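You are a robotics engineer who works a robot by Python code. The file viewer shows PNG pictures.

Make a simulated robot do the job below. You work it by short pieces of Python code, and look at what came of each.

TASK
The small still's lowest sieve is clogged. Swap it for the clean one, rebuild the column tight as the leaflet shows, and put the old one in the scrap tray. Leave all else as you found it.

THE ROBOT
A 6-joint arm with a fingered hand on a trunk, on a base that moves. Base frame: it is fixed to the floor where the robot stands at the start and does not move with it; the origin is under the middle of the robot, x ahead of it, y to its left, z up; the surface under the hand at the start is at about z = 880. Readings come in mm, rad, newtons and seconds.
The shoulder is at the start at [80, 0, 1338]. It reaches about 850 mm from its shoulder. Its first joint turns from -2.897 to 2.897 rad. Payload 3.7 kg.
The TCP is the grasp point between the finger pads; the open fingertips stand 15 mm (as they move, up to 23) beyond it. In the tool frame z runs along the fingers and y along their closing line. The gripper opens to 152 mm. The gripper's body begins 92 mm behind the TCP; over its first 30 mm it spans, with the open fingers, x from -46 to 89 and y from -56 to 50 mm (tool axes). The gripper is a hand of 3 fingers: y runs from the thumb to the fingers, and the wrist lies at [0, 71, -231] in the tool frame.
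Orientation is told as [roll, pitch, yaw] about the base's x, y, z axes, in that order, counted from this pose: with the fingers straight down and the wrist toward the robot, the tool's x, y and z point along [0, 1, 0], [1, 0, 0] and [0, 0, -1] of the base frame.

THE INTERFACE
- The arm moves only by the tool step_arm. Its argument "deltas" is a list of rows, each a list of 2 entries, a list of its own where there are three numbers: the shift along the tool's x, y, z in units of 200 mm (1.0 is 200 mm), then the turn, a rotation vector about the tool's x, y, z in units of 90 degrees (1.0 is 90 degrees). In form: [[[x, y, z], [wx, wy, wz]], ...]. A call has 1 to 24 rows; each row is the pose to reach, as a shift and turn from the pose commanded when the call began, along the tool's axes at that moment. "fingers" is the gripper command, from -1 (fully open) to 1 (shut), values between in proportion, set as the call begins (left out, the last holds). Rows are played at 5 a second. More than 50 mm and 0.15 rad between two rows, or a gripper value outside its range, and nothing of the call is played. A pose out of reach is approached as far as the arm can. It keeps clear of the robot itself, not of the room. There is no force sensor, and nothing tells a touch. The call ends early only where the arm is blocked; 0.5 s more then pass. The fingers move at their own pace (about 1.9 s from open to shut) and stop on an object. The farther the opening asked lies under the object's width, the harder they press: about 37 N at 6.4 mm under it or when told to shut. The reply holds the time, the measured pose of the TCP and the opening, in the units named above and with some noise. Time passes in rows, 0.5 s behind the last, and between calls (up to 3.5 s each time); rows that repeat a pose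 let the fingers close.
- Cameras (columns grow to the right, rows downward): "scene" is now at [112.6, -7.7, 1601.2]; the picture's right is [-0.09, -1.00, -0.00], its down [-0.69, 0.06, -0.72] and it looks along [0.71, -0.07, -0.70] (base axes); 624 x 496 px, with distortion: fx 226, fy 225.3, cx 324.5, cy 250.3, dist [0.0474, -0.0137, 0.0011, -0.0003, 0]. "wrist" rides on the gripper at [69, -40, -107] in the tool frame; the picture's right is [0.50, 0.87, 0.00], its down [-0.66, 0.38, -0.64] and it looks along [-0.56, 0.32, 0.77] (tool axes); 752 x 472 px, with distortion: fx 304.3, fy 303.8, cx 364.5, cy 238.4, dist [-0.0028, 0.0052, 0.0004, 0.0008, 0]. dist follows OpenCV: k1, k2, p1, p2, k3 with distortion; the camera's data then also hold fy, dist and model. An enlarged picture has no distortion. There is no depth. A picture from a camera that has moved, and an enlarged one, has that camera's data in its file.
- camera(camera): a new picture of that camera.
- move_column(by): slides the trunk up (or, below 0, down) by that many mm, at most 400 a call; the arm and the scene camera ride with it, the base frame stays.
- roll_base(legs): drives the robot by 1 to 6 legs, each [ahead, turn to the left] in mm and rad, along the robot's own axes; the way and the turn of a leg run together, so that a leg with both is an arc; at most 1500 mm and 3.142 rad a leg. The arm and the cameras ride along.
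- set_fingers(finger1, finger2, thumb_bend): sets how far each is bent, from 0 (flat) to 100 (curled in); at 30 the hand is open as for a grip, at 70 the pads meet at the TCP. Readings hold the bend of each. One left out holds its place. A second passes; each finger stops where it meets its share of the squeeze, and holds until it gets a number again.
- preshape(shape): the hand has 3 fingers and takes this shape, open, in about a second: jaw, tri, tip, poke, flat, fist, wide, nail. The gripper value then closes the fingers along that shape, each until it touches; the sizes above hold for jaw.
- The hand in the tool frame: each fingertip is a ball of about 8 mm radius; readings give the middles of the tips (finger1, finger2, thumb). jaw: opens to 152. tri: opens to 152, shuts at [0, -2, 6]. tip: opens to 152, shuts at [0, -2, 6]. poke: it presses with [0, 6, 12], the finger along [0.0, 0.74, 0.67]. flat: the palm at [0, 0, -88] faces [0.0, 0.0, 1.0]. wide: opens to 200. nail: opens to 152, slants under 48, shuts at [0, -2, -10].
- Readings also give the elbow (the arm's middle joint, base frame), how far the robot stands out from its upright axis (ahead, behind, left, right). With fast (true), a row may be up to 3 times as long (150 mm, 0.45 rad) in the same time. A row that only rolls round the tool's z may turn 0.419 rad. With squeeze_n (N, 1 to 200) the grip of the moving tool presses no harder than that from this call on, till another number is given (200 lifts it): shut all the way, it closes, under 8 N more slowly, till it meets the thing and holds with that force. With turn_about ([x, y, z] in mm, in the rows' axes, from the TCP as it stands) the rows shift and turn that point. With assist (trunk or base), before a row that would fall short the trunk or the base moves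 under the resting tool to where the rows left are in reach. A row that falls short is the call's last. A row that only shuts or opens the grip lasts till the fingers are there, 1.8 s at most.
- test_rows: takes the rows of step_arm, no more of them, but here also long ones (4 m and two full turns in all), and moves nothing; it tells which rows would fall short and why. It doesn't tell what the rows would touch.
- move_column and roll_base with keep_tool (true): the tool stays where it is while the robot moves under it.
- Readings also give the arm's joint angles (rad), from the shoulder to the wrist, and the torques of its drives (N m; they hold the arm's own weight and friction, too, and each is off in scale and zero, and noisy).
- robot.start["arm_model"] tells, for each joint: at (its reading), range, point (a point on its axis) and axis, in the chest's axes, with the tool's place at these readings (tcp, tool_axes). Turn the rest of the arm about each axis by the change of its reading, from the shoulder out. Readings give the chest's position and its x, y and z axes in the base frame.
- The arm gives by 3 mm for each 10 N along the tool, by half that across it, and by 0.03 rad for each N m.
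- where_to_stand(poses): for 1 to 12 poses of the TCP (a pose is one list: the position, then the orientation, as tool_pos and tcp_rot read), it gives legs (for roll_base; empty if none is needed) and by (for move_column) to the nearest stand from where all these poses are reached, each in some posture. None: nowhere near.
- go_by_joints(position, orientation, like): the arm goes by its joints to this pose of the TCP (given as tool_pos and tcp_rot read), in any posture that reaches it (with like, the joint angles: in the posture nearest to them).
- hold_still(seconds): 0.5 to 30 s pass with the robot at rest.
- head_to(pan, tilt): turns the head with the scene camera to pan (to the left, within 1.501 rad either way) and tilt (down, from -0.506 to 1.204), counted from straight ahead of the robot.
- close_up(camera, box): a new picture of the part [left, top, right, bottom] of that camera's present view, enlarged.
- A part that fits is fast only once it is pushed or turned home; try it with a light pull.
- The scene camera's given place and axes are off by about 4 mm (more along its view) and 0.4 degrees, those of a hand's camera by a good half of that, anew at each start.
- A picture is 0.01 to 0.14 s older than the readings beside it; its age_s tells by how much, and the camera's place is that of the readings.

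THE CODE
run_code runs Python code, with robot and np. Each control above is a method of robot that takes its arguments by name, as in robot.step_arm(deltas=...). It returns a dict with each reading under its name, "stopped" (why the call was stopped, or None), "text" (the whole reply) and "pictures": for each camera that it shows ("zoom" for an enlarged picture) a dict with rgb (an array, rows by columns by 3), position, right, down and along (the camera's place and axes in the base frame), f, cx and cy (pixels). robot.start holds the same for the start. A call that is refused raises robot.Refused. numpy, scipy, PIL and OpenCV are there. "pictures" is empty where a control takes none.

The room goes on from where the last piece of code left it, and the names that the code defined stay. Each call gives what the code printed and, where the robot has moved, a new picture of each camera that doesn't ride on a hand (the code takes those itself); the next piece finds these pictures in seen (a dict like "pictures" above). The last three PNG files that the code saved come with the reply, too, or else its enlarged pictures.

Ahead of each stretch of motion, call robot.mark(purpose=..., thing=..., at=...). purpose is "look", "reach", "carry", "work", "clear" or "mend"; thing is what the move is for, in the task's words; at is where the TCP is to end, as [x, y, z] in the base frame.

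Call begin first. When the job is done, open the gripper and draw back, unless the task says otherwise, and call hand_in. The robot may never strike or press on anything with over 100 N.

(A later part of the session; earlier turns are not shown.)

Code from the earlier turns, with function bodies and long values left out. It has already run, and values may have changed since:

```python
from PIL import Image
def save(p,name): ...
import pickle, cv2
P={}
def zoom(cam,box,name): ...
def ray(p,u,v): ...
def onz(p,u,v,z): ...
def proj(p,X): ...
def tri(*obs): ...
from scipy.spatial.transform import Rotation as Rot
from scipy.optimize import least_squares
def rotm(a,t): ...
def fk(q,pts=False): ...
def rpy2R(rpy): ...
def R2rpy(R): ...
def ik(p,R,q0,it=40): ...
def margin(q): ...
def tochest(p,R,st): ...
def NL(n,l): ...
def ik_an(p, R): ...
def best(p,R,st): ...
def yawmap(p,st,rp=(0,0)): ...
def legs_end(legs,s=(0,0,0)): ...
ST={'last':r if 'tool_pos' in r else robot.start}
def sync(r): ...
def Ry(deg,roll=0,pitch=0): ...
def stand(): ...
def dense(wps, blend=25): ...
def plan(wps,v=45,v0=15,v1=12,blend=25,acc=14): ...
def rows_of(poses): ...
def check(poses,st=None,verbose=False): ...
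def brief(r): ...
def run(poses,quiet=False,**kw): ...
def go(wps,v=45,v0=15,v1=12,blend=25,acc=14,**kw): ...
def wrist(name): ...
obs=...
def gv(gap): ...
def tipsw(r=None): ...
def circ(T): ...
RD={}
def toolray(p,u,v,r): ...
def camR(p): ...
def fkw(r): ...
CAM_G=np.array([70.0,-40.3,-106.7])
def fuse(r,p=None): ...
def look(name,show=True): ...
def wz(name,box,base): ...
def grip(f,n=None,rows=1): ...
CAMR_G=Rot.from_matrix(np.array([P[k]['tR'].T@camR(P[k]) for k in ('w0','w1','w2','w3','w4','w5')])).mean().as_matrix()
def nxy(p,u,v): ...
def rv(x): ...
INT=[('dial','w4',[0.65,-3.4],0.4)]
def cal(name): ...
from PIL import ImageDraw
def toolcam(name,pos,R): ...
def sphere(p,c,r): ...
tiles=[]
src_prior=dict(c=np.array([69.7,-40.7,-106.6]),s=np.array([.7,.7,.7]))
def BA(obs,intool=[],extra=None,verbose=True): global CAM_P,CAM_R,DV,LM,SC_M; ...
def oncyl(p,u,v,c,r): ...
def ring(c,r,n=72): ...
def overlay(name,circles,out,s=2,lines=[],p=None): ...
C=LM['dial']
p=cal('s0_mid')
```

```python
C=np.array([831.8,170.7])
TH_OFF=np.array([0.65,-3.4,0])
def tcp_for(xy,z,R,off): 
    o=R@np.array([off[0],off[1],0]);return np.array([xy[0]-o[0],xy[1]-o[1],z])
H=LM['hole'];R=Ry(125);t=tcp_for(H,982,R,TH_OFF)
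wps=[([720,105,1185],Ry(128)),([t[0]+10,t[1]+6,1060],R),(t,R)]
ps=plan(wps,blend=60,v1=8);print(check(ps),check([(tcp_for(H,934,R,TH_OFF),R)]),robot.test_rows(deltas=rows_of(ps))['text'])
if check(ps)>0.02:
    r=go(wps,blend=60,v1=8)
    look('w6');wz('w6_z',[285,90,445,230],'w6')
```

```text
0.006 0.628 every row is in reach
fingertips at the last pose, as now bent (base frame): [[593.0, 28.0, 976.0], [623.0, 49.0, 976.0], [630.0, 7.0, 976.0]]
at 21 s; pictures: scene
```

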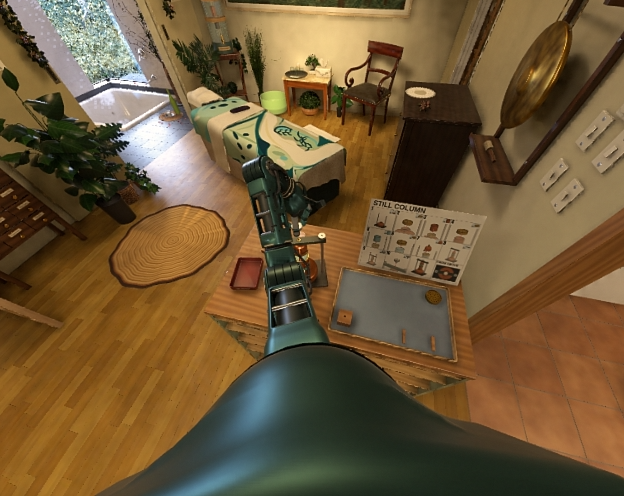

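```python
wps=[([755,120,1172],Ry(130)),([t[0]+10,t[1]+6,1045],R),(t,R)]
ps=plan(wps,blend=60,v1=8);print(check(ps))
if check(ps)>0.02:
    r=go(wps,blend=60,v1=8)
    look('w6');wz('w6_z',[285,90,445,230],'w6')
```

```text
0.088
t 24.0 stopped None pos [611.3, 30.0, 978.8] rot [  0.     0.23 125.25] gap 32.0 bend [63.0, 63.0, 60.0] 
  tips [[19.0, 10.9, 6.0], [-18.4, 10.4, 4.9], [0.1, -26.9, 6.5]] 
  q [0.213, -0.003, 0.0, 1.981, -0.461, -1.44, -2.457] tq [0.41, 7.76, 0.9, 5.46, -0.54, 0.48, 0.4] chest [210.7, 144.5, 1478.7]
w6 fused [612.617  29.394 978.913] cmd [613.072  30.409 982.   ] dev [-0.454 -1.015 -3.087] spread [1.15  0.576 0.392] rot dev [-0.185 -0.125  0.241] 
   tip circle (array([614.235,  26.259, 973.12 ]), 23.435263498056294) in tool (array([ 0.489, -3.469,  5.8  ]), 23.4338440653028)
at 24 s; pictures: scene, w6.png, w6_z.png
```

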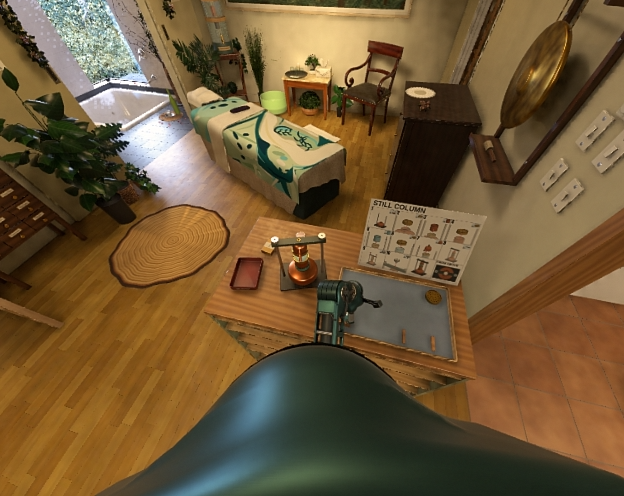

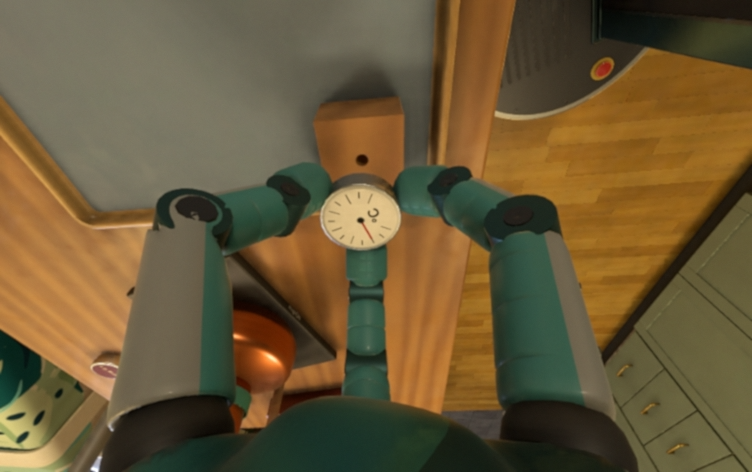

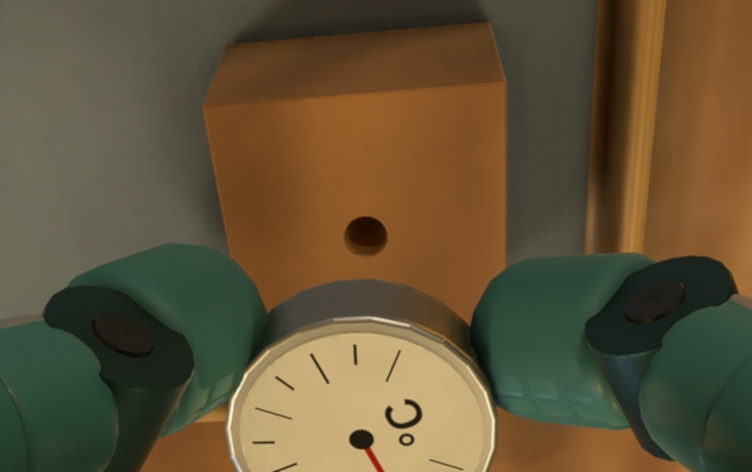

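```python
obs['hole']+=[('w6_z',365.5,235.5)];obs['blkFR']+=[('w6_z',506,81)];obs['blkBR']+=[('w6_z',204,106)];obs['blkFRb']+=[('w6_z',490,23)]
obs['plateFL']+=[('w6',337,357)]
BA(obs,INT)
def tool_of(name):
    d=DV.get(name.split('_')[0],np.zeros(6));p=P[name];return p['tp']+d[:3],rv(d[3:]/1000)@p['tR']
tp6,R6=tool_of('w6')
print('hole in tool',R6.T@(LM['hole']-tp6),'stem axis',tp6+R6@[0.6,-3.4,0],tp6+R6@[0.6,-3.4,30])
tp4,R4=tool_of('w4');print('dial in tool',R4.T@(LM['dial']-tp4), np.degrees(R2rpy(R4)),np.degrees(R2rpy(R6)))
print(onz(cal('w6_z'),344,236,LM['hole'][2]),onz(cal('w6_z'),387.5,235,LM['hole'][2]))
```

```text
cost 13.780143198818749 n 50 wrist [  70.705  -41.361 -106.497] [ 2.427 -5.85  -3.215] scene [-1.016 -2.609 -5.037 -4.001  1.325 -2.445]
  s0 [ 0.09   0.136  0.023  0.251  0.485 -0.375]
  s1 [-0.043 -0.076  0.186 -0.3   -0.293  0.455]
  w1 [-0.044  0.086 -0.421 -0.514  0.067 -0.509]
  w2 [ 0.02   0.482 -0.239  0.108 -0.022  0.259]
  w4 [-0.056 -0.518  0.254 -0.086  0.015  0.195]
  w5 [ 0.079  0.084  0.103 -0.035 -0.057  0.028]
  w6 [-0.016 -0.164  0.209  0.437 -0.421 -0.021]
  nutL [ 832.14   253.061 1131.904]
  nutR [ 832.003   88.994 1132.39 ]
  dial [ 832.036  170.731 1136.902]
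  barFL [ 818.648  266.864 1117.398]
  barFR [ 819.637   74.823 1117.266]
  spout [ 765.824  170.64  1081.093]
  plateFR [765.808  70.533 887.941]
  plateBR [898.399  72.009 887.557]
  plateFL [765.131 270.542 886.869]
  hole [615.122  26.985 915.506]
  blkFR [583.215  11.994 915.912]
  blkBR [629.699  -4.714 915.448]
  blkFRb [583.296  12.294 881.713]
  outliers []
hole in tool [-0.73  -3.046 63.628] stem axis [614.074  26.106 979.135] [614.152  26.022 949.135]
dial in tool [ 0.395 -3.203  1.386] [  0.064   0.151 124.908] [ -0.03    0.217 125.24 ]
[618.749  25.453 915.506] [611.6    28.506 915.506]
at 24 s; pictures: none, as the robot has not moved
```

```python
ST['p']=tp6.copy()
t=tp6+[1.0,0.9,0]
r=go([([t[0],t[1],957],R),([t[0],t[1],940],R)],v=12,v0=10,v1=4,acc=4,blend=0)
look('w7');wz('w7_z',[285,110,445,260],'w7')
```

```text
t 25.5 stopped None pos [615.0, 31.1, 941.5] rot [  0.     0.23 125.25] gap 31.8 bend [63.0, 63.0, 60.0] 
  tips [[19.0, 10.9, 6.0], [-18.4, 10.4, 4.9], [0.1, -26.9, 6.5]] 
  q [0.206, -0.021, 0.0, 1.857, -0.476, -1.314, -2.386] tq [1.04, 8.28, 1.26, 4.84, -0.23, 0.53, 0.4] chest [210.9, 144.3, 1478.7]
w7 fused [615.598  30.845 941.405] cmd [613.602  30.129 940.   ] dev [1.996 0.716 1.405] spread [0.651 0.433 0.118] rot dev [-0.178 -0.174  0.282] 
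   tip circle (array([617.223,  27.712, 935.613]), 23.43518211941583) in tool (array([ 0.489, -3.469,  5.8  ]), 23.4338440653028)
at 25 s; pictures: scene, w7.png, w7_z.png
```

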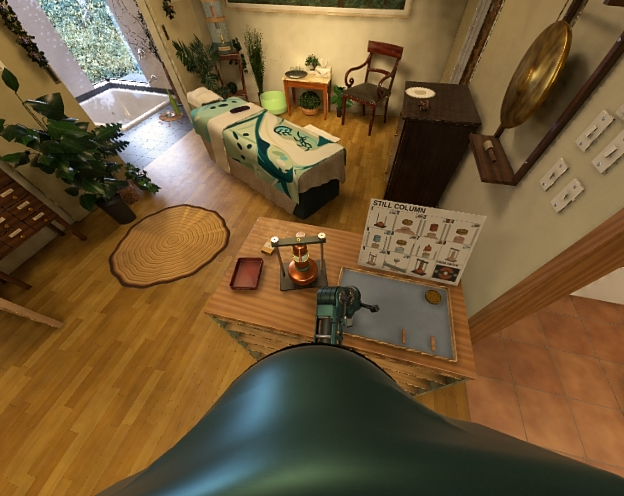

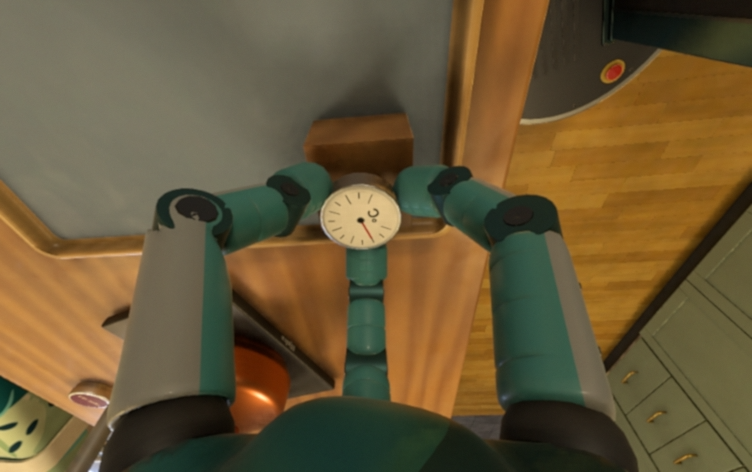

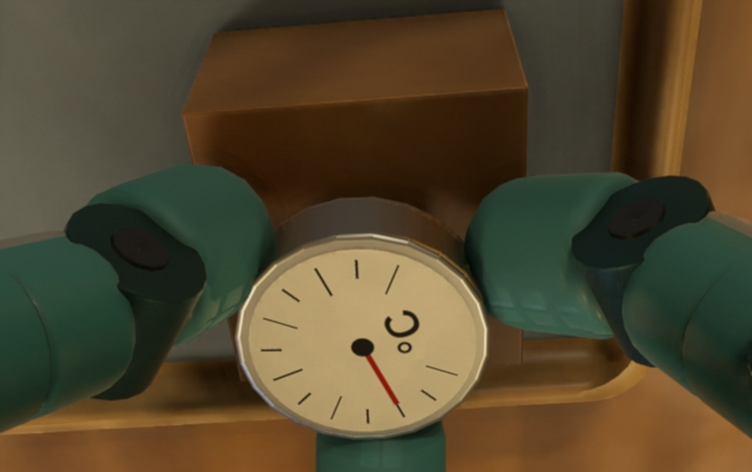

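```python
obs['blkFR']+=[('w7_z',527,88)];obs['blkBR']+=[('w7_z',183,114)];obs['blkFRb']+=[('w7_z',505,9)]
obs['plateFL']+=[('w7',335,386)];obs['plateBR']+=[('w7',104,324)]
obs['blkBRb']=[('w1_block',206,158),('w6_z',227,45),('w7_z',216,34)]
BA(obs,INT,verbose=False)
for nm in ('w6','w7'):
    a,b=tool_of(nm);print(nm,a,DV[nm],'hole in tool',b.T@(LM['hole']-a),LM['hole'])
print(nxy(P['w4_z'],340,236.5),nxy(P['w6_z'],361,439),nxy(P['w7_z'],362.5,347))
```

```text
w6 [613.22   29.314 978.997] [ 0.603 -0.08   0.084  0.223 -0.327  0.175] hole in tool [-0.818 -3.131 63.245] [615.854  27.039 915.764]
w7 [614.745  30.573 941.486] [-0.853 -0.271  0.081  0.434 -0.33  -0.294] hole in tool [ 1.167 -3.42  25.735] [615.854  27.039 915.764]
[-0.011 -0.06 ] [-0.013 -0.059] [-0.013 -0.059]
at 25 s; pictures: none, as the robot has not moved
```

```python
ST['p']=np.array([614.1,31.2,942.2])
r=go([([613.6,30.8,935.6],R)],v=4,v0=4,v1=3)
look('w8',False)
robot.mark(purpose='clear',thing='thermometer',at=[614,31,975])
r=grip(gv(54))
look('w9');
TH_BLOCK=ST['p'].copy()
```

```text
t 26.4 stopped None pos [615.0, 30.9, 937.0] rot [  0.     0.23 125.25] gap 32.4 bend [63.0, 63.0, 60.0] 
  tips [[20.5, 11.5, 5.5], [-18.4, 10.4, 4.9], [-0.2, -25.8, 6.1]] 
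  q [0.208, -0.021, 0.0, 1.834, -0.478, -1.297, -2.377] tq [0.69, 9.14, 1.27, 5.33, -0.26, 0.76, 0.5] chest [210.4, 144.6, 1478.7]
w8 fused [615.492  30.049 936.196] cmd [613.6  30.8 935.6] dev [ 1.892 -0.751  0.596] spread [0.352 0.652 0.782] rot dev [-0.152 -0.075  0.233] 
   tip circle (array([615.667,  27.328, 930.7  ]), 23.549127897774706) in tool (array([ 1.425, -2.308,  5.5  ]), 23.548206811835332)
t 27.7 stopped None pos [614.9, 30.0, 935.5] rot [  0.     0.23 125.25] gap 52.7 bend [56.0, 56.0, 56.0] 
  tips [[31.4, 17.8, 7.4], [-32.3, 18.0, 7.6], [0.0, -34.1, 6.2]] 
  q [0.208, -0.023, 0.0, 1.833, -0.478, -1.293, -2.375] tq [0.49, 7.62, 1.47, 5.53, -0.33, 0.5, 0.34] chest [209.6, 145.9, 1479.1]
w9 fused [615.014  30.546 935.367] cmd [613.6  30.8 935.6] dev [ 1.414 -0.254 -0.233] spread [0.378 0.616 0.561] rot dev [-0.147 -0.109  0.24 ] 
   tip circle (array([614.483,  32.168, 928.299]), 35.75390672089971) in tool (array([-0.501,  1.652,  7.067]), 35.75528042925776)
at 28 s; pictures: scene, w9.png
```

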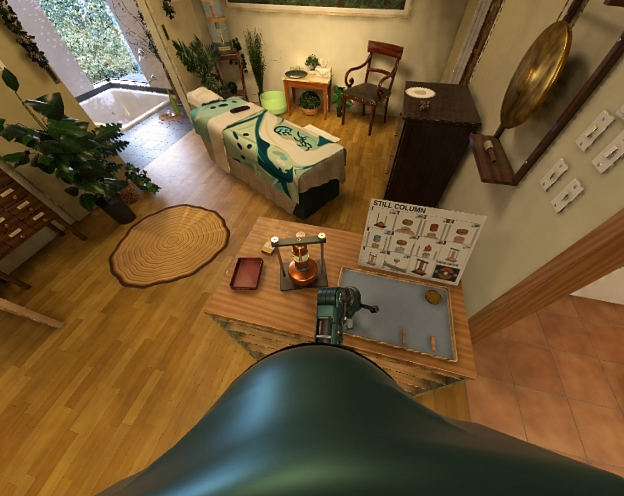

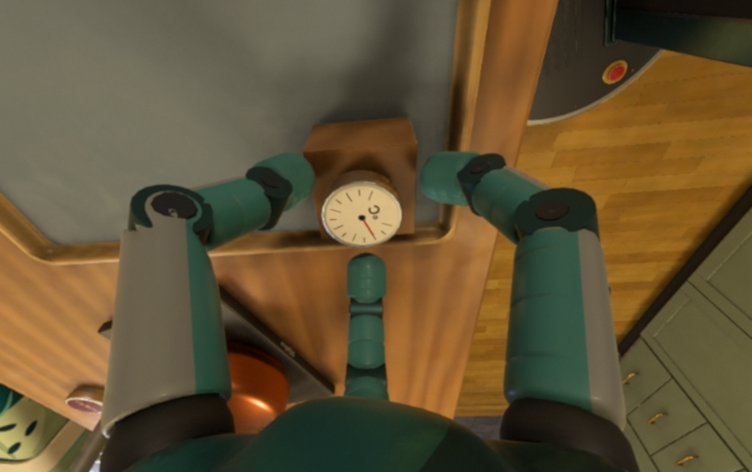

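```python
NR=np.array([832.0,89.0]);NLf=np.array([832.1,253.0])
wps=[([613.6,30.8,975],Ry(125)),([745,65,1165],Ry(118)),([832,89,1168],Ry(90)),([832,89,1152],Ry(82))]
ps=plan(wps,blend=40,v1=5,acc=10);print(check(ps),robot.test_rows(deltas=rows_of(ps))['text'])
for y in range(66,172,4): print(y,check([([832,89,1134],Ry(y))]),check([([832,253,1134],Ry(y+16))]),end=' | ')
print()
if check(ps)>0.02:
    robot.mark(purpose='reach',thing='right nut',at=[832,89,1134])
    r=go(wps,blend=40,v1=5,acc=10,fingers=gv(44))
    look('w10');wz('w10_z',[285,130,445,260],'w10')
```

```text
0.023 every row is in reach
fingertips at the last pose, as now bent (base frame): [[804.0, 111.0, 1146.0], [866.0, 103.0, 1146.0], [828.0, 54.0, 1147.0]]
66 -0.039 -0.005 | 70 -0.017 0.012 | 74 0.007 0.032 | 78 0.032 0.054 | 82 0.059 0.078 | 86 0.086 0.104 | 90 0.114 0.13 | 94 0.142 0.157 | 98 0.17 0.184 | 102 0.197 0.212 | 106 0.225 0.239 | 110 0.252 0.266 | 114 0.278 0.292 | 118 0.304 0.317 | 122 0.328 0.342 | 126 0.351 0.365 | 130 0.373 0.388 | 134 0.394 0.409 | 138 0.413 0.428 | 142 0.371 0.396 | 146 0.308 0.333 | 150 0.244 0.269 | 154 0.181 0.204 | 158 0.117 0.139 | 162 0.053 0.074 | 166 -0.012 0.009 | 170 -0.076 -0.057 | 
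t 31.1 stopped None pos [831.8, 89.9, 1154.7] rot [-0.23  0.34 82.45] gap 43.4 bend [59.0, 58.0, 58.0] 
  tips [[26.2, 15.3, 5.5], [-26.3, 16.0, 5.7], [0.2, -30.7, 6.1]] 
  q [-0.017, 0.955, 0.0, 1.031, -0.771, -1.983, -1.733] tq [0.94, 19.37, 0.43, 4.59, -0.44, 0.08, 0.43] chest [209.6, 145.9, 1479.1]
w10 fused [ 832.561   89.582 1154.252] cmd [ 832.   89. 1152.] dev [0.561 0.582 2.252] spread [0.572 0.464 0.386] rot dev [-0.336 -0.132  0.371] 
   tip circle (array([ 832.819,   89.422, 1148.484]), 30.6120140347802) in tool (array([-0.26 , -0.092,  5.767]), 30.611222436497115)
at 31 s; pictures: scene, w10.png, w10_z.png
```

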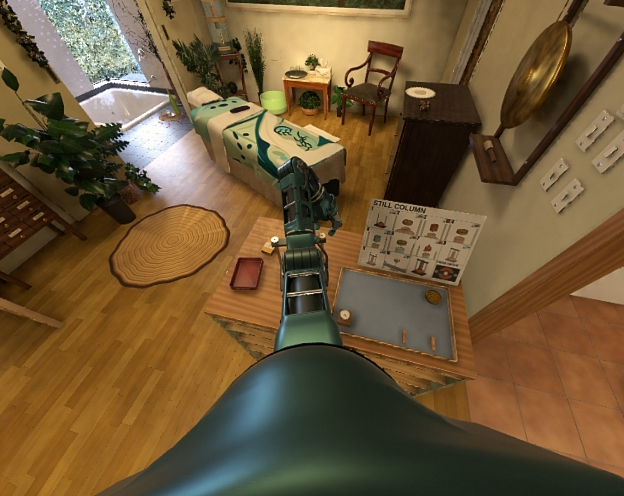

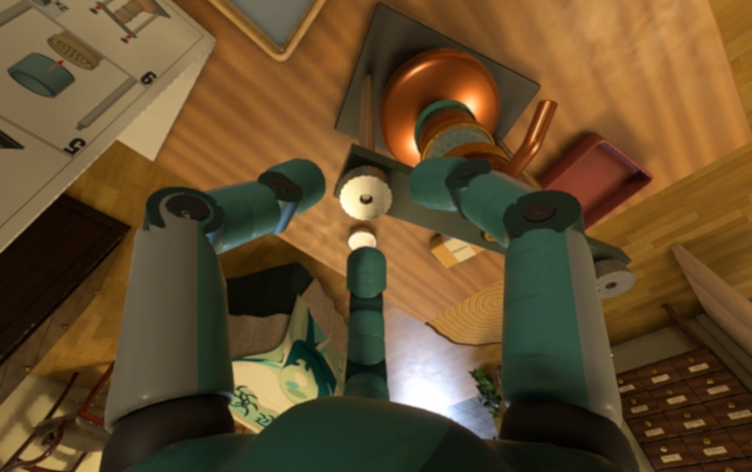

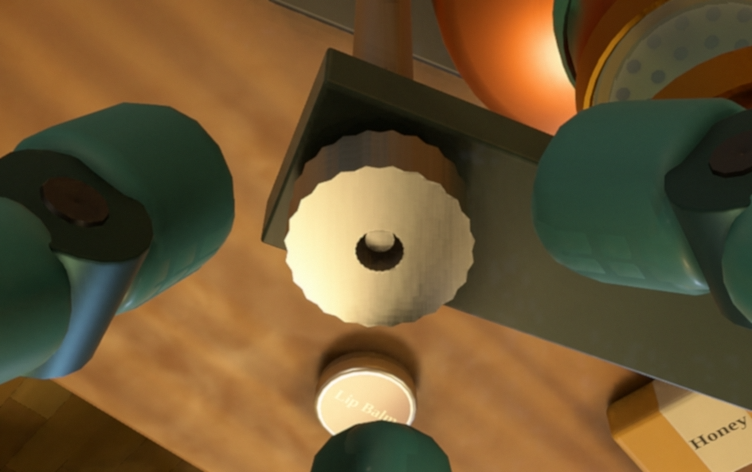

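```python
obs['nutR']+=[('w10_z',379.5,247)];obs['nutL']+=[('w10',612.7,285)];obs['barFR']+=[('w10_z',324,81)]
obs['plateFL']+=[('w10',541,85.5)];obs['plateBR']+=[('w10',334,126.5)]
BA(obs,INT)
a,b=tool_of('w10');print(a,'nut in tool',b.T@(LM['nutR']-a))
def fitcirc(p,c,r,free='xyz',search=8,mask=None,n=120,pol=0,it=3):
    g=cv2.GaussianBlur(p['rgb'].astype(np.float32),(0,0),0.8);H_,W_=g.shape[:2]
    x=np.r_[c,r].astype(float);idx=['xyzr'.index(k) for k in free]
    t=np.linspace(0,2*np.pi,n,endpoint=False)
    if mask is not None: t=t[mask(np.degrees(t))]
    U=np.stack([np.cos(t),np.sin(t),0*t],1);Tn=np.stack([-np.sin(t),np.cos(t),0*t],1)
    for k in range(it):
        X=x[:3]+x[3]*U;uv=proj(p,X);tg=proj(p,X+0.1*Tn)-uv;nn=np.stack([tg[:,1],-tg[:,0]],1);nn/=np.linalg.norm(nn,axis=1)[:,None]
        nn*=np.sign(((proj(p,X+0.1*U)-uv)*nn).sum(1))[:,None]
        sr=search if k==0 else max(3,search/2);s=np.arange(-sr,sr+.01,0.25)
        Q=(uv[:,None]+s[None,:,None]*nn[:,None]).astype(np.float32)
        v=cv2.remap(g,Q[...,0],Q[...,1],cv2.INTER_LINEAR,borderMode=cv2.BORDER_REPLICATE)
        d=v[:,4:]-v[:,:-4];d=np.linalg.norm(d,axis=2) if pol==0 else pol*d.mean(2)
        j=d.argmax(1);st_=d.max(1);E=uv+s[2:-2][j][:,None]*nn
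        ok=(st_>3)&(uv[:,0]>0)&(uv[:,0]<W_)&(uv[:,1]>0)&(uv[:,1]<H_)
        def f(y):
            z=x.copy();z[idx]=y;return ((proj(p,z[:3]+z[3]*U)-E)*nn).sum(1)[ok]
        so=least_squares(f,x[idx],loss='cauchy',f_scale=1.0);x[idx]=so.x
    return x,round(float(np.median(np.abs(so.fun))),2),round(float((np.abs(so.fun)<1.5).sum()/len(t)),2)
p=cal('w10_z');print(fitcirc(p,LM['nutR'],12.7,'xyr'),fitcirc(p,LM['nutR'],3.2,'xyr'))
p=cal('w5_b');print(fitcirc(p,LM['nutL'],12.7,'xyr'),fitcirc(p,LM['nutL'],3.2,'xyr'))
```

```text
cost 22.788955685903915 n 63 wrist [  70.979  -41.233 -106.487] [ 0.183 -6.776 -3.982] scene [-1.459 -3.444 -4.36  -4.384  1.588 -2.799]
  s0 [ 0.153  0.146  0.104  0.183  0.391 -0.226]
  s1 [-0.072 -0.062  0.128 -0.269 -0.183  0.303]
  w1 [-0.161  0.14  -0.486 -0.808  0.429 -0.425]
  w10 [ 0.363  0.293 -0.738  0.251 -0.4   -0.396]
  w2 [ 0.001  0.313  0.013  0.072 -0.009  0.622]
  w4 [-0.008 -0.612  0.565 -0.144  0.016  0.48 ]
  w5 [-0.018  0.153  0.131 -0.025 -0.048  0.062]
  w6 [ 0.579 -0.09   0.122  0.2   -0.316  0.151]
  w7 [-0.888 -0.279  0.223  0.402 -0.502 -0.554]
  nutL [ 831.979  253.002 1132.623]
  nutR [ 831.991   89.015 1133.018]
  dial [ 831.988  170.695 1137.485]
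  barFL [ 818.59   266.809 1118.061]
  barFR [ 819.642   75.315 1117.554]
  spout [ 765.892  170.66  1081.644]
  plateFR [766.136  70.649 888.499]
  plateBR [897.766  71.949 888.651]
  plateFL [765.535 270.498 887.09 ]
  hole [615.663  27.064 916.021]
  blkFR [583.902  12.061 916.589]
  blkBR [630.252  -4.624 916.168]
  blkFRb [583.953  12.39  882.137]
  blkBRb [630.271  -4.621 883.108]
  outliers []
[ 832.924   89.875 1153.514] nut in tool [ 0.881 -0.87  20.498]
(array([ 832.676,   89.098, 1133.018,   12.753]), 0.74, 0.92) (array([ 832.641,   89.089, 1133.018,    3.266]), 0.25, 0.99)
(array([ 832.036,  252.84 , 1132.623,   12.765]), 1.02, 0.82) (array([ 832.03 ,  252.834, 1132.623,    3.301]), 0.24, 0.99)
at 31 s; pictures: none, as the robot has not moved
```

```python
r=go([([831.5,88.3,1133.0],Ry(82))],v=10,v0=10,v1=4,acc=5)
r=grip(1,37)
look('w11');wz('w11_z',[305,160,425,270],'w11')
p=cal('w11_z');print(fitcirc(p,LM['nutR'],12.75,'xyr',search=14),fitcirc(p,LM['nutR'],3.27,'xyr',search=12))
```

```text
t 32.1 stopped None pos [831.5, 89.8, 1135.1] rot [-0.17  0.34 82.45] gap 43.4 bend [59.0, 58.0, 58.0] 
  tips [[26.2, 15.3, 5.5], [-26.3, 16.0, 5.7], [0.2, -30.7, 6.1]] 
  q [-0.016, 0.935, 0.0, 0.998, -0.756, -1.943, -1.695] tq [0.84, 19.33, 1.08, 4.58, -0.62, -0.04, 0.34] chest [209.5, 146.0, 1479.1]
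t 33.8 stopped None pos [830.7, 86.5, 1133.4] rot [ 0.06 -0.29 82.62] gap 22.9 bend [63.0, 64.0, 64.0] 
  tips [[18.7, 10.6, 7.0], [-17.3, 10.1, 5.8], [0.4, -14.3, 5.1]] 
  q [-0.01, 0.934, 0.0, 1.004, -0.747, -1.943, -1.705] tq [-0.94, 19.46, 1.52, 5.47, -0.12, 0.57, 0.78] chest [208.0, 143.2, 1480.9]
w11 fused [ 830.87    85.987 1135.258] cmd [ 831.5   88.3 1133. ] dev [-0.63  -2.313  2.258] spread [0.222 0.466 1.438] rot dev [ 0.274 -0.018  0.622] 
   tip circle (array([ 830.687,   90.67 , 1129.301]), 18.900868078174668) in tool (array([0.78 , 4.595, 5.967]), 18.89929670366677)
(array([ 832.275,   88.21 , 1133.018,   12.809]), 0.94, 0.72) (array([ 832.289,   88.216, 1133.018,    3.295]), 0.26, 0.9)
at 34 s; pictures: scene, w11.png, w11_z.png
```

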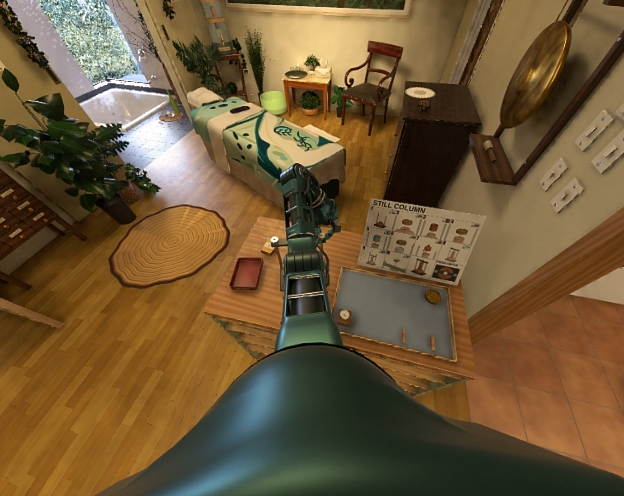

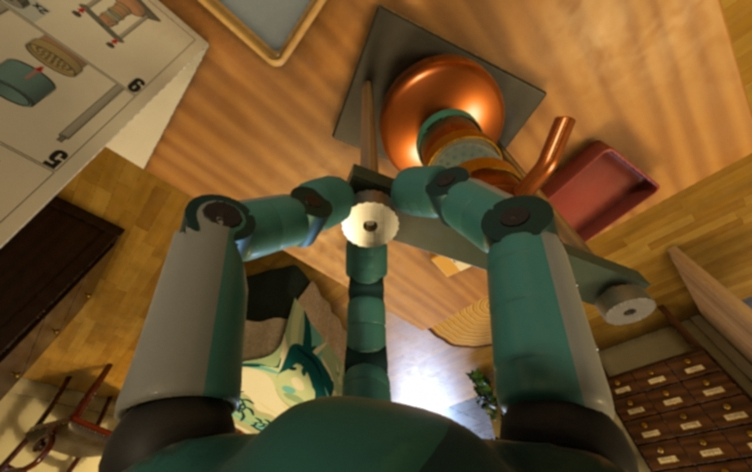

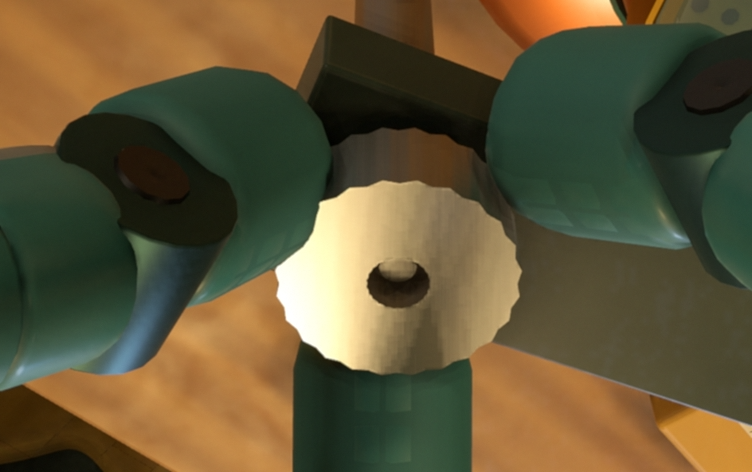

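```python
def arc(N,z0,z1,y0,y1,off,step=8.3,ease=True):
    n=int(np.ceil(abs(y1-y0)/step))+(1 if ease else 0)
    w=np.ones(n)
    if ease: w[0]=w[-1]=0.5
    s=np.cumsum(w)/w.sum()
    return [(tcp_for(N,z0+(z1-z0)*u,Ry(y0+(y1-y0)*u),off),Ry(y0+(y1-y0)*u)) for u in s]
NRc=np.array([831.6,87.9])
robot.mark(purpose='work',thing='right nut',at=[832,89,1134])
r=run(arc(NRc,1133,1133.5,82,160,(-0.3,2.5)))
look('w12');wz('w12_z',[305,160,425,270],'w12')
p=cal('w12_z');print(fitcirc(p,LM['nutR'],12.75,'xyr',search=14),fitcirc(p,LM['nutR'],3.27,'xyr',search=12))
```

```text
t 36.4 stopped None pos [837.8, 91.5, 1138.2] rot [  0.69   0.23 159.34] gap 20.7 bend [58.0, 69.0, 67.0] 
  tips [[26.2, 15.8, 8.6], [-9.8, 5.9, 4.7], [0.4, -3.7, -1.8]] 
  q [0.07, 0.717, 0.0, 1.478, -0.202, -1.517, -2.902] tq [5.15, 10.55, 1.43, 2.75, -1.52, -1.02, -0.72] chest [208.9, 148.1, 1479.8]
w12 fused [ 837.736   91.99  1138.946] cmd [ 833.847   86.763 1133.5  ] dev [3.889 5.227 5.446] spread [0.062 0.494 0.562] rot dev [-0.732 -0.027 -0.747] 
   tip circle (array([ 822.097,   89.968, 1135.15 ]), 18.95975159369928) in tool (array([ 7.358, 13.912,  3.833]), 18.93634626549041)
(array([ 833.344,   89.067, 1133.018,   13.021]), 2.6, 0.09) (array([ 831.719,   88.489, 1133.018,    2.096]), 1.16, 0.28)
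at 36 s; pictures: scene, w12.png, w12_z.png
```

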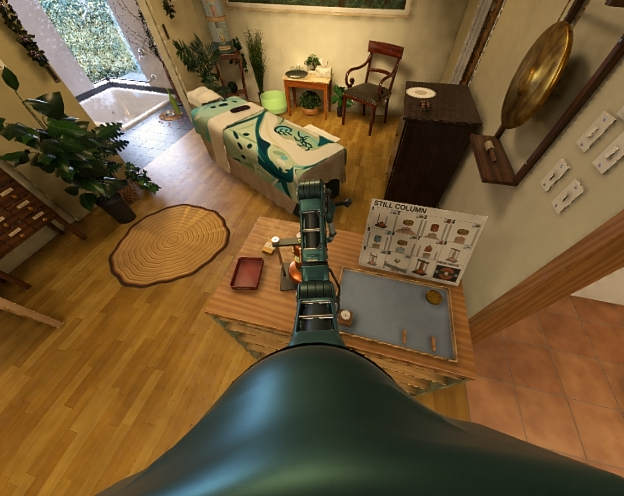

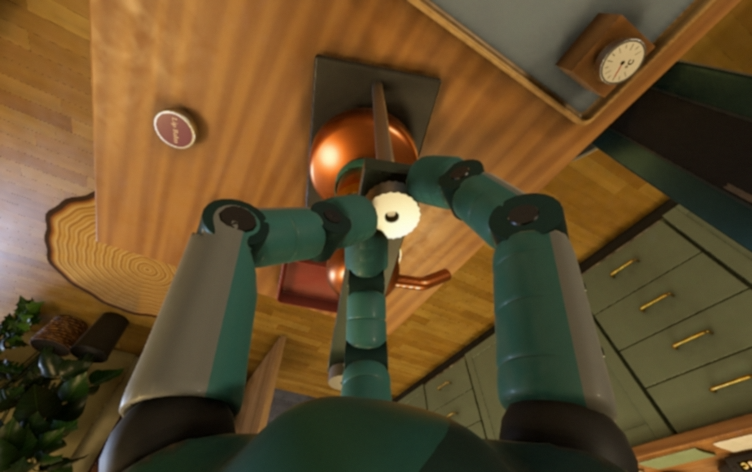

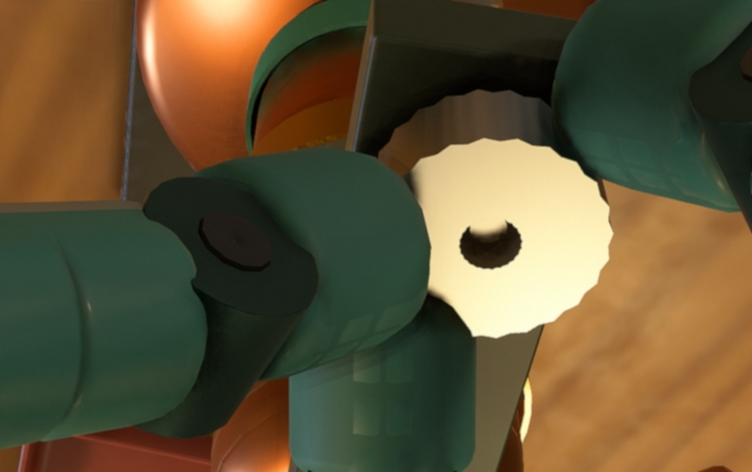

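```python
robot.mark(purpose='mend',thing='right nut',at=[832,89,1134])
r=run([(np.array([832.0,87.6,1135.5]),Ry(160))],fingers=gv(44))
r=robot.hold_still(seconds=0.5) if r['finger_gap']<40 else r
ST['last']=r
look('w13');wz('w13_z',[305,160,425,270],'w13')
p=cal('w13_z');print(fitcirc(p,LM['nutR'],12.75,'xyr',search=14),fitcirc(p,LM['nutR'],3.27,'xyr',search=12))
print(proj(cal('w13'),[LM[k] for k in ('plateFR','plateBR','barFR','spout')]))
```

```text
t 37.3 stopped None pos [833.1, 86.9, 1137.8] rot [  0.06   0.34 160.08] gap 45.3 bend [59.0, 58.0, 58.0] 
  tips [[26.6, 14.6, 6.0], [-27.7, 16.2, 6.1], [0.0, -32.5, 7.0]] 
  q [0.079, 0.7, 0.0, 1.506, -0.18, -1.525, -2.92] tq [1.3, 17.04, 0.59, 5.2, 0.07, 0.53, 0.36] chest [208.8, 145.9, 1479.9]
w13 fused [ 832.992   87.177 1138.142] cmd [ 832.    87.6 1135.5] dev [ 0.992 -0.423  2.642] spread [0.254 0.52  0.253] rot dev [-0.175 -0.223  0.037] 
   tip circle (array([ 834.176,   87.832, 1131.778]), 31.660416576356894) in tool (array([-1.029, -0.858,  6.367]), 31.659140198590958)
(array([ 830.417,   90.161, 1133.018,   13.067]), 3.95, 0.16) (array([ 831.378,   89.555, 1133.018,    3.363]), 1.78, 0.2)
[[432.774  79.277]
 [308.036  55.739]
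 [399.213 183.426]
 [432.647 277.28 ]]
at 37 s; pictures: scene, w13.png, w13_z.png
```

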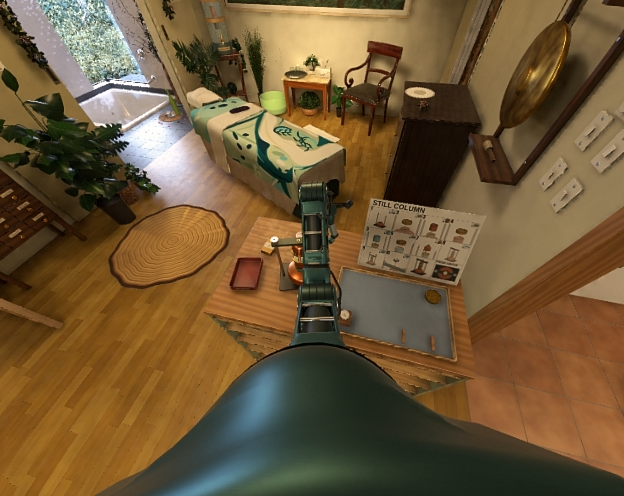

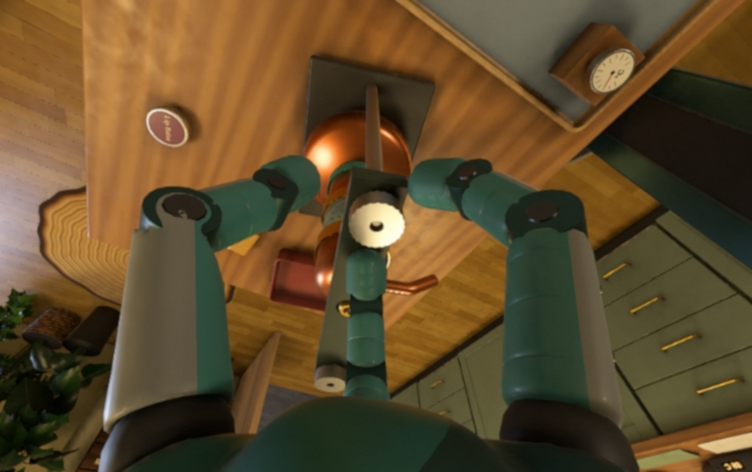

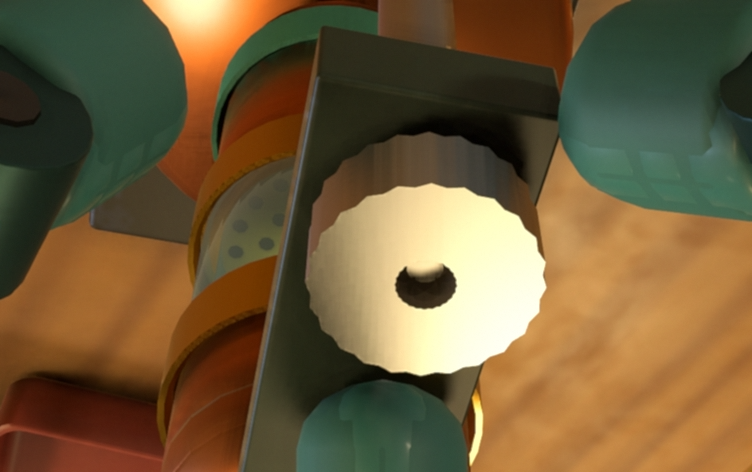

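```python
wz('w13_a',[290,40,450,140],'w13');wz('w13_b',[295,265,455,400],'w13')
p=zoom('scene',[268,228,332,296],'s3_still')
for nm in ('w13_a','w13_b','s3_still'): print(nm,{k:proj(cal(nm),LM[k])[0].round(1) for k in ('plateFR','plateBR','plateFL','nutL','spout','barFL')})
```

```text
w13_a {'plateFR': array([670.9, 185.5]), 'plateBR': array([84.7, 74.2]), 'plateFL': array([471.7, 874.1]), 'nutL': array([ 193.6, 1614.5]), 'spout': array([ 670.4, 1117.2]), 'barFL': array([ 265.2, 1575.7])}
w13_b {'plateFR': array([ 577.5, -649. ]), 'plateBR': array([ 142.2, -731.7]), 'plateFL': array([ 429.5, -137.6]), 'nutL': array([223. , 412.1]), 'spout': array([577.1,  42.8]), 'barFL': array([276.2, 383.4])}
s3_still {'plateFR': array([515.1, 414.6]), 'plateBR': array([487.8, 228.4]), 'plateFL': array([167., 451.]), 'nutL': array([125.5,  83.1]), 'spout': array([314.2, 242.1]), 'barFL': array([101. , 126.5])}
at 37 s; pictures: w13_a.png, w13_b.png, s3_still.png
```

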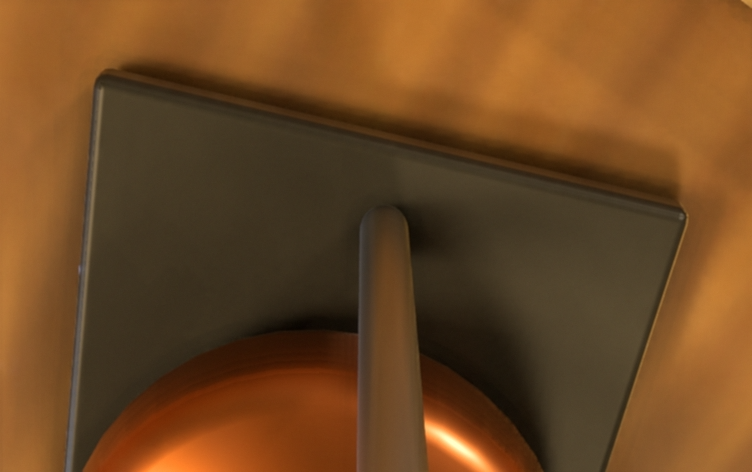

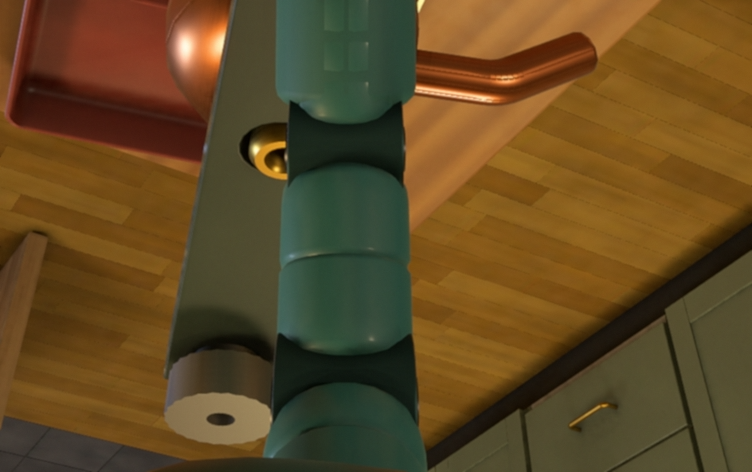

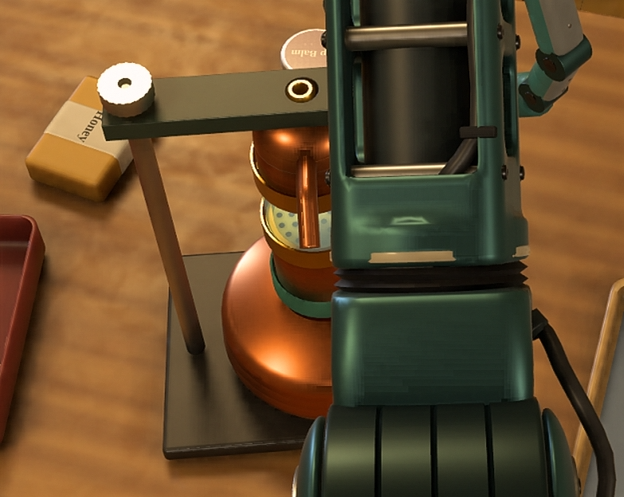

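```python
C0=np.array([832.0,170.9])
SM={k:LM[k]-np.r_[C0,0] for k in ('nutL','nutR','barFL','barFR','spout','plateFR','plateBR','plateFL')}
SM['nozzle']=np.array([0,0,1120.5])
def sw(k,s): 
    v=SM[k] if isinstance(k,str) else np.array(k,float)
    return rotm(np.array([0,0,1.]),s[2])@v+[s[0],s[1],0]
def fitstill(ob,s0):
    views=sorted({n.split('_')[0] for _,n,_,_ in ob});cams={n:cal(n) for _,n,_,_ in ob}
    def f(x):
        dv=x[3:].reshape(-1,6);res=[]
        for k,n,u,v in ob:
            p=cams[n];d=dv[views.index(n.split('_')[0])];R=rv(d[3:]/1000)@np.array([p['right'],p['down'],p['along']]).T
            c=R.T@(sw(k,x)-p['position']-d[:3]);res+=list((c[:2]/c[2]-nxy(p,u,v))/(0.002 if 'plate' in k else 0.0015))
        return np.r_[res,(dv/[.7,.7,.7,1.5,1.5,1.5]).ravel()]
    s=least_squares(f,np.r_[s0,np.zeros(6*len(views))],loss='soft_l1');print('still',s.x[:2],np.degrees(s.x[2]),s.x[3:].reshape(-1,6),s.fun[:2*len(ob)].round(1));return s.x[:3]
SP=fitstill([('plateFR','w13_a',685,215),('plateBR','w13_a',98,79),('nutL','w13_b',221,418),('spout','w13_b',590,52),('barFR','w13_z',557,118),('nutL','s3_still',125,82.5),('plateFL','s3_still',163,449),('spout','s3_still',309,245),('barFL','s3_still',102,127),('nozzle','s3_still',301,89)],[832,170.9,0])
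print(sw('nutR',SP),sw('nutL',SP))
p=cal('w13_z');c=onz(p,426,285,1133);print(c,fitcirc(p,c,12.75,'xyr'),fitcirc(p,c,3.27,'xyr'),fitcirc(p,c,12.78,'xyz'))
ims=[]
for nm,c in (('w11_z',(398,283)),('w12_z',(490,243)),('w13_z',(426,285))):
    ims.append(np.array(Image.fromarray(P[nm]['rgb']).crop((c[0]-45,c[1]-45,c[0]+45,c[1]+45)).resize((450,450),Image.LANCZOS)))
Image.fromarray(np.hstack(ims)).save('a.png')
```

```text
still [830.053 171.45 ] -1.3777174200718223 [[-0.028  0.078  0.056  0.153  0.028  0.278]
 [ 0.028 -0.078 -0.255 -2.348  0.399 -0.1  ]] [-0.1 -3.8  2.1 -0.3  0.8 -0.3 -5.   1.  -0.1  0.1  0.   0.2  0.3  0.4  0.6  0.3 -0.8 -0.4 -0.3 -0.4]
[ 828.075   89.589 1133.018] [ 832.006  253.529 1132.623]
[ 827.685   90.875 1133.   ] (array([ 827.774,   90.861, 1133.   ,   12.892]), 1.03, 0.77) (array([ 827.766,   90.84 , 1133.   ,    3.29 ]), 0.24, 0.84) (array([ 827.93 ,   90.167, 1133.924,   12.78 ]), 0.95, 0.78)
at 37 s; pictures: a.png
```

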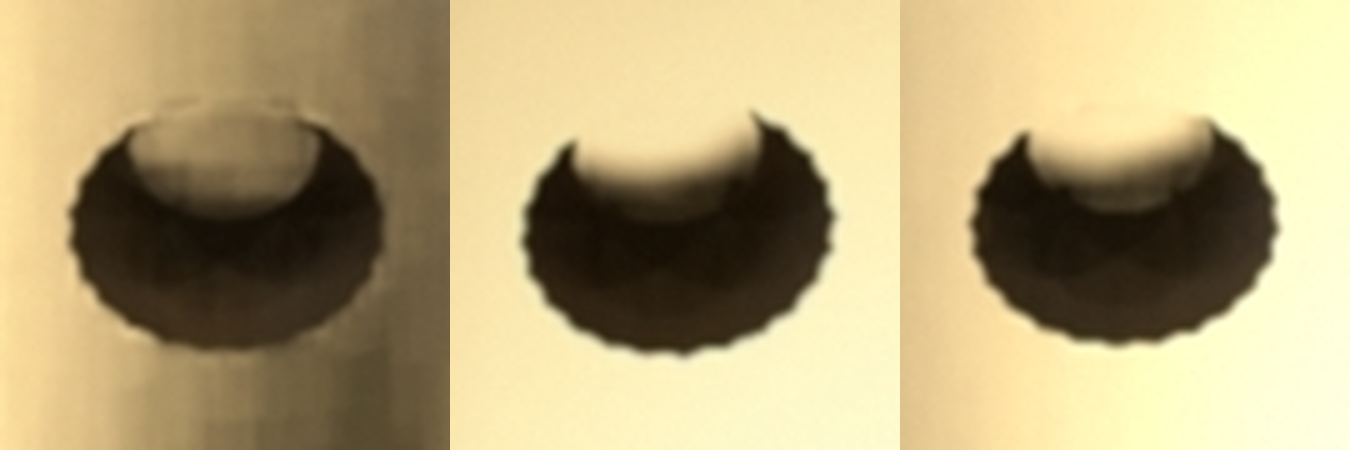

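```python
def polar(p,c,rs,n=720):
    t=np.linspace(0,2*np.pi,n,endpoint=False)
    X=np.array(c[:3])+(rs[:,None,None]*np.stack([np.cos(t),np.sin(t),0*t],1)[None])
    uv=proj(p,X.reshape(-1,3)).reshape(len(rs),n,2).astype(np.float32)
    return t,cv2.remap(p['rgb'].astype(np.float32),uv[...,0],uv[...,1],cv2.INTER_LINEAR)
def knurl(p,c):
    rs=np.arange(11.3,14.2,0.05);t,v=polar(p,c,rs);g=v.mean(2)
    d=np.abs(np.gradient(cv2.GaussianBlur(g,(0,0),1.5),axis=0));w=d**4;e=(w*rs[:,None]).sum(0)/(w.sum(0)+1e-9)
    from scipy.ndimage import median_filter
    e=np.clip(e-median_filter(e,45,mode='wrap'),-.3,.3)
    F=np.fft.rfft(e)/len(e)*2;k=10+np.abs(F[10:40]).argmax()
    return k,round(float(np.abs(F[k])),3),round(float(np.degrees(-np.angle(F[24]))/24%15),2)
def stud(p,c):
    # depth of the stud's top under the nut's top
    o=p['position'];az=np.degrees(np.arctan2(c[1]-o[1],c[0]-o[0]))
    m=lambda t:np.abs((t-az+180)%360-180)<75
    best=None
    for dz in (1.5,2.5,3.5,4.5):
        x=fitcirc(p,[c[0],c[1],c[2]-dz],2.0,'z',search=4,mask=m,pol=-1)
        if best is None or x[2]>best[2]: best=x
    return round(c[2]-best[0][2],2),best[1:]
for nm,uv in (('w10_z',(379.5,247)),('w11_z',(398,283)),('w12_z',(490,243)),('w13_z',(426,285))):
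    p=cal(nm);c=onz(p,*uv,1133);c=fitcirc(p,c,3.28,'xy')[0];print(nm,c,knurl(p,c),stud(p,c))
```

```text
w10_z [ 832.655   89.091 1133.       3.28 ] (np.int64(24), 0.22, 0.21) (np.float64(2.93), (0.28, 0.88))
w11_z [ 832.308   88.227 1133.       3.28 ] (np.int64(24), 0.208, 0.18) (np.float64(3.06), (0.66, 0.58))
numpy/_core/fromnumeric.py:3860: RuntimeWarning: Mean of empty slice.
  return _methods._mean(a, axis=axis, dtype=dtype,
numpy/_core/_methods.py:144: RuntimeWarning: invalid value encountered in scalar divide
  ret = ret.dtype.type(ret / rcount)
w12_z [ 826.627   89.725 1133.       3.28 ] (np.int64(24), 0.139, 0.55) (np.float64(3.77), (0.59, 0.78))
w13_z [ 827.762   90.848 1133.       3.28 ] (np.int64(24), 0.201, 8.96) (np.float64(3.14), (0.33, 0.7))
at 37 s; pictures: none, as the robot has not moved
```

```python
def bias(y): 
    u=(y-82)/78; return (1-u)*np.array([0.2,1.2,2.0])+u*np.array([1.0,-0.4,2.6])
def arcb(N,z0,z1,y0,y1,off=(0,0),step=8.3,ease=True,bf=None,start=None):
    bf=bf or bias
    out=[];ps=arc(N,z0,z1,y0,y1,off,step,ease)
    ys=[np.degrees(R2rpy(R)[2])%360 for p,R in ps]
    d0=ST['p']-(tcp_for(N,z0,Ry(y0),off)-bf(y0))
    for (p,R),y in zip(ps,ys):
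        u=(y-y0)/(y1-y0);out.append((p-bf(y)+d0*max(0,1-2*u),R))
    return out
NR=np.array([827.9,90.0])
robot.mark(purpose='work',thing='right nut',at=[828,90,1134])
try:
    r=run(arcb(NR,1134,1134,160,82,step=20))
except robot.Refused as e:
    print('refused',e); r=run(arcb(NR,1134,1134,160,82))
def nutlook(name,c0,show=False):
    look(name,False);p=robot.close_up(camera='wrist',box=[305,160,425,270])['pictures']['zoom']
    for k in ('tp','tR','cmd'): p[k]=P[name][k]
    P[name+'_z']=p
    if show: save(p,name+'_z.png')
    return nutfit(name+'_z',c0)
def nutfit(nm,c0):
    p=cal(nm);g=cv2.GaussianBlur(p['rgb'].astype(np.float32).mean(2),(0,0),3)
    u0,v0=proj(p,c0)[0]
    # the dark bore amid the bright face
    resp=cv2.blur(g,(121,101))-cv2.blur(g,(41,21))
    yy,xx=np.mgrid[:g.shape[0],:g.shape[1]];resp[(xx-u0)**2+(yy-v0-10)**2>70**2]=-999
    v,u=np.unravel_index(resp.argmax(),resp.shape)
    c=fitcirc(p,onz(p,u,v-10,c0[2]),3.28,'xy',search=12,pol=1)[0]
    o=fitcirc(p,c[:3],12.76,'xyz',search=6)
    c2=fitcirc(p,o[0][:3],3.28,'xy',search=5,pol=1)[0]
    tl=p['tR'].T@(c2[:3]-p['tp']);kn=knurl(p,c2);sd=stud(p,c2)
    print('   nut',c2[:3],o[1:],'in tool',tl,'knurl',kn[1:],'stud',sd)
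    return c2[:3],tl,kn[2],sd[0]
import warnings;warnings.filterwarnings('ignore')
res=nutlook('w14',[NR[0],NR[1],1133.4],True)
```

```text
refused row 2 steps farther than a row can; nothing moved
t 40.0 stopped None pos [828.7, 88.4, 1133.2] rot [-0.4   0.06 82.05] gap 44.0 bend [58.0, 58.0, 59.0] 
  tips [[26.6, 14.6, 6.0], [-26.7, 15.5, 7.1], [0.3, -30.4, 5.8]] 
  q [-0.016, 0.915, 0.0, 1.037, -0.757, -1.957, -1.702] tq [1.12, 18.98, 0.94, 4.87, -0.54, -0.02, 0.32] chest [209.4, 145.4, 1479.6]
w14 fused [ 828.486   88.894 1133.482] cmd [ 827.7   88.8 1132. ] dev [0.786 0.094 1.482] spread [0.246 0.418 0.304] rot dev [-0.12  -0.356  0.091] 
   tip circle (array([ 828.844,   88.977, 1127.182]), 30.54456670855793) in tool (array([-0.302,  0.137,  6.3  ]), 30.543099293756214)
   nut [ 827.      89.166 1133.789] (0.98, 0.76) in tool [ 1.507  0.064 -0.317] knurl (0.225, 9.08) stud (np.float64(3.14), (0.25, 0.88))
at 40 s; pictures: scene, w14_z.png
```

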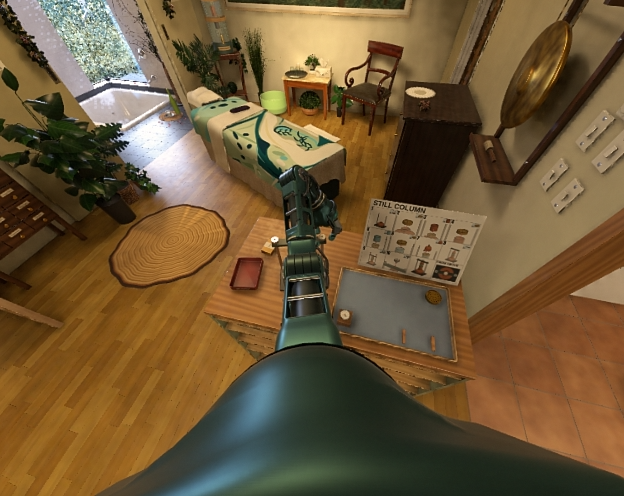

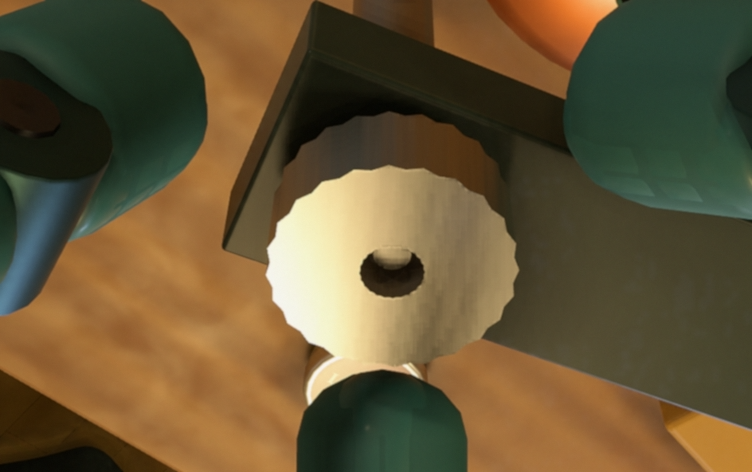

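```python
r=run([(ST['p']+[-1.2,0.2,0.9],Ry(82))]*5,fingers=gv(21.5))
res=nutlook('w15',[827.3,89.5,1133.6],True)
```

```text
t 41.3 stopped None pos [826.7, 88.4, 1133.8] rot [-0.23 -0.17 82.33] gap 25.9 bend [63.0, 64.0, 64.0] 
  tips [[19.2, 11.2, 6.1], [-16.4, 10.0, 5.5], [-0.5, -18.3, 5.0]] 
  q [-0.014, 0.913, 0.0, 1.047, -0.756, -1.962, -1.71] tq [-0.29, 19.31, 1.04, 4.59, 0.02, 0.23, 0.49] chest [208.9, 144.7, 1478.0]
w15 fused [ 827.421   88.439 1134.12 ] cmd [ 826.5   89.  1132.9] dev [ 0.921 -0.561  1.22 ] spread [0.619 0.128 0.805] rot dev [ 0.109 -0.281  0.263] 
   tip circle (array([ 825.969,   90.219, 1128.586]), 19.97700676886485) in tool (array([1.705, 1.555, 5.533]), 19.977435744985343)
   nut [ 827.548   89.294 1132.784] (0.96, 0.77) in tool [-0.005  0.861  1.339] knurl (0.21, 8.89) stud (np.float64(3.17), (0.28, 0.84))
at 41 s; pictures: scene, w15_z.png
```

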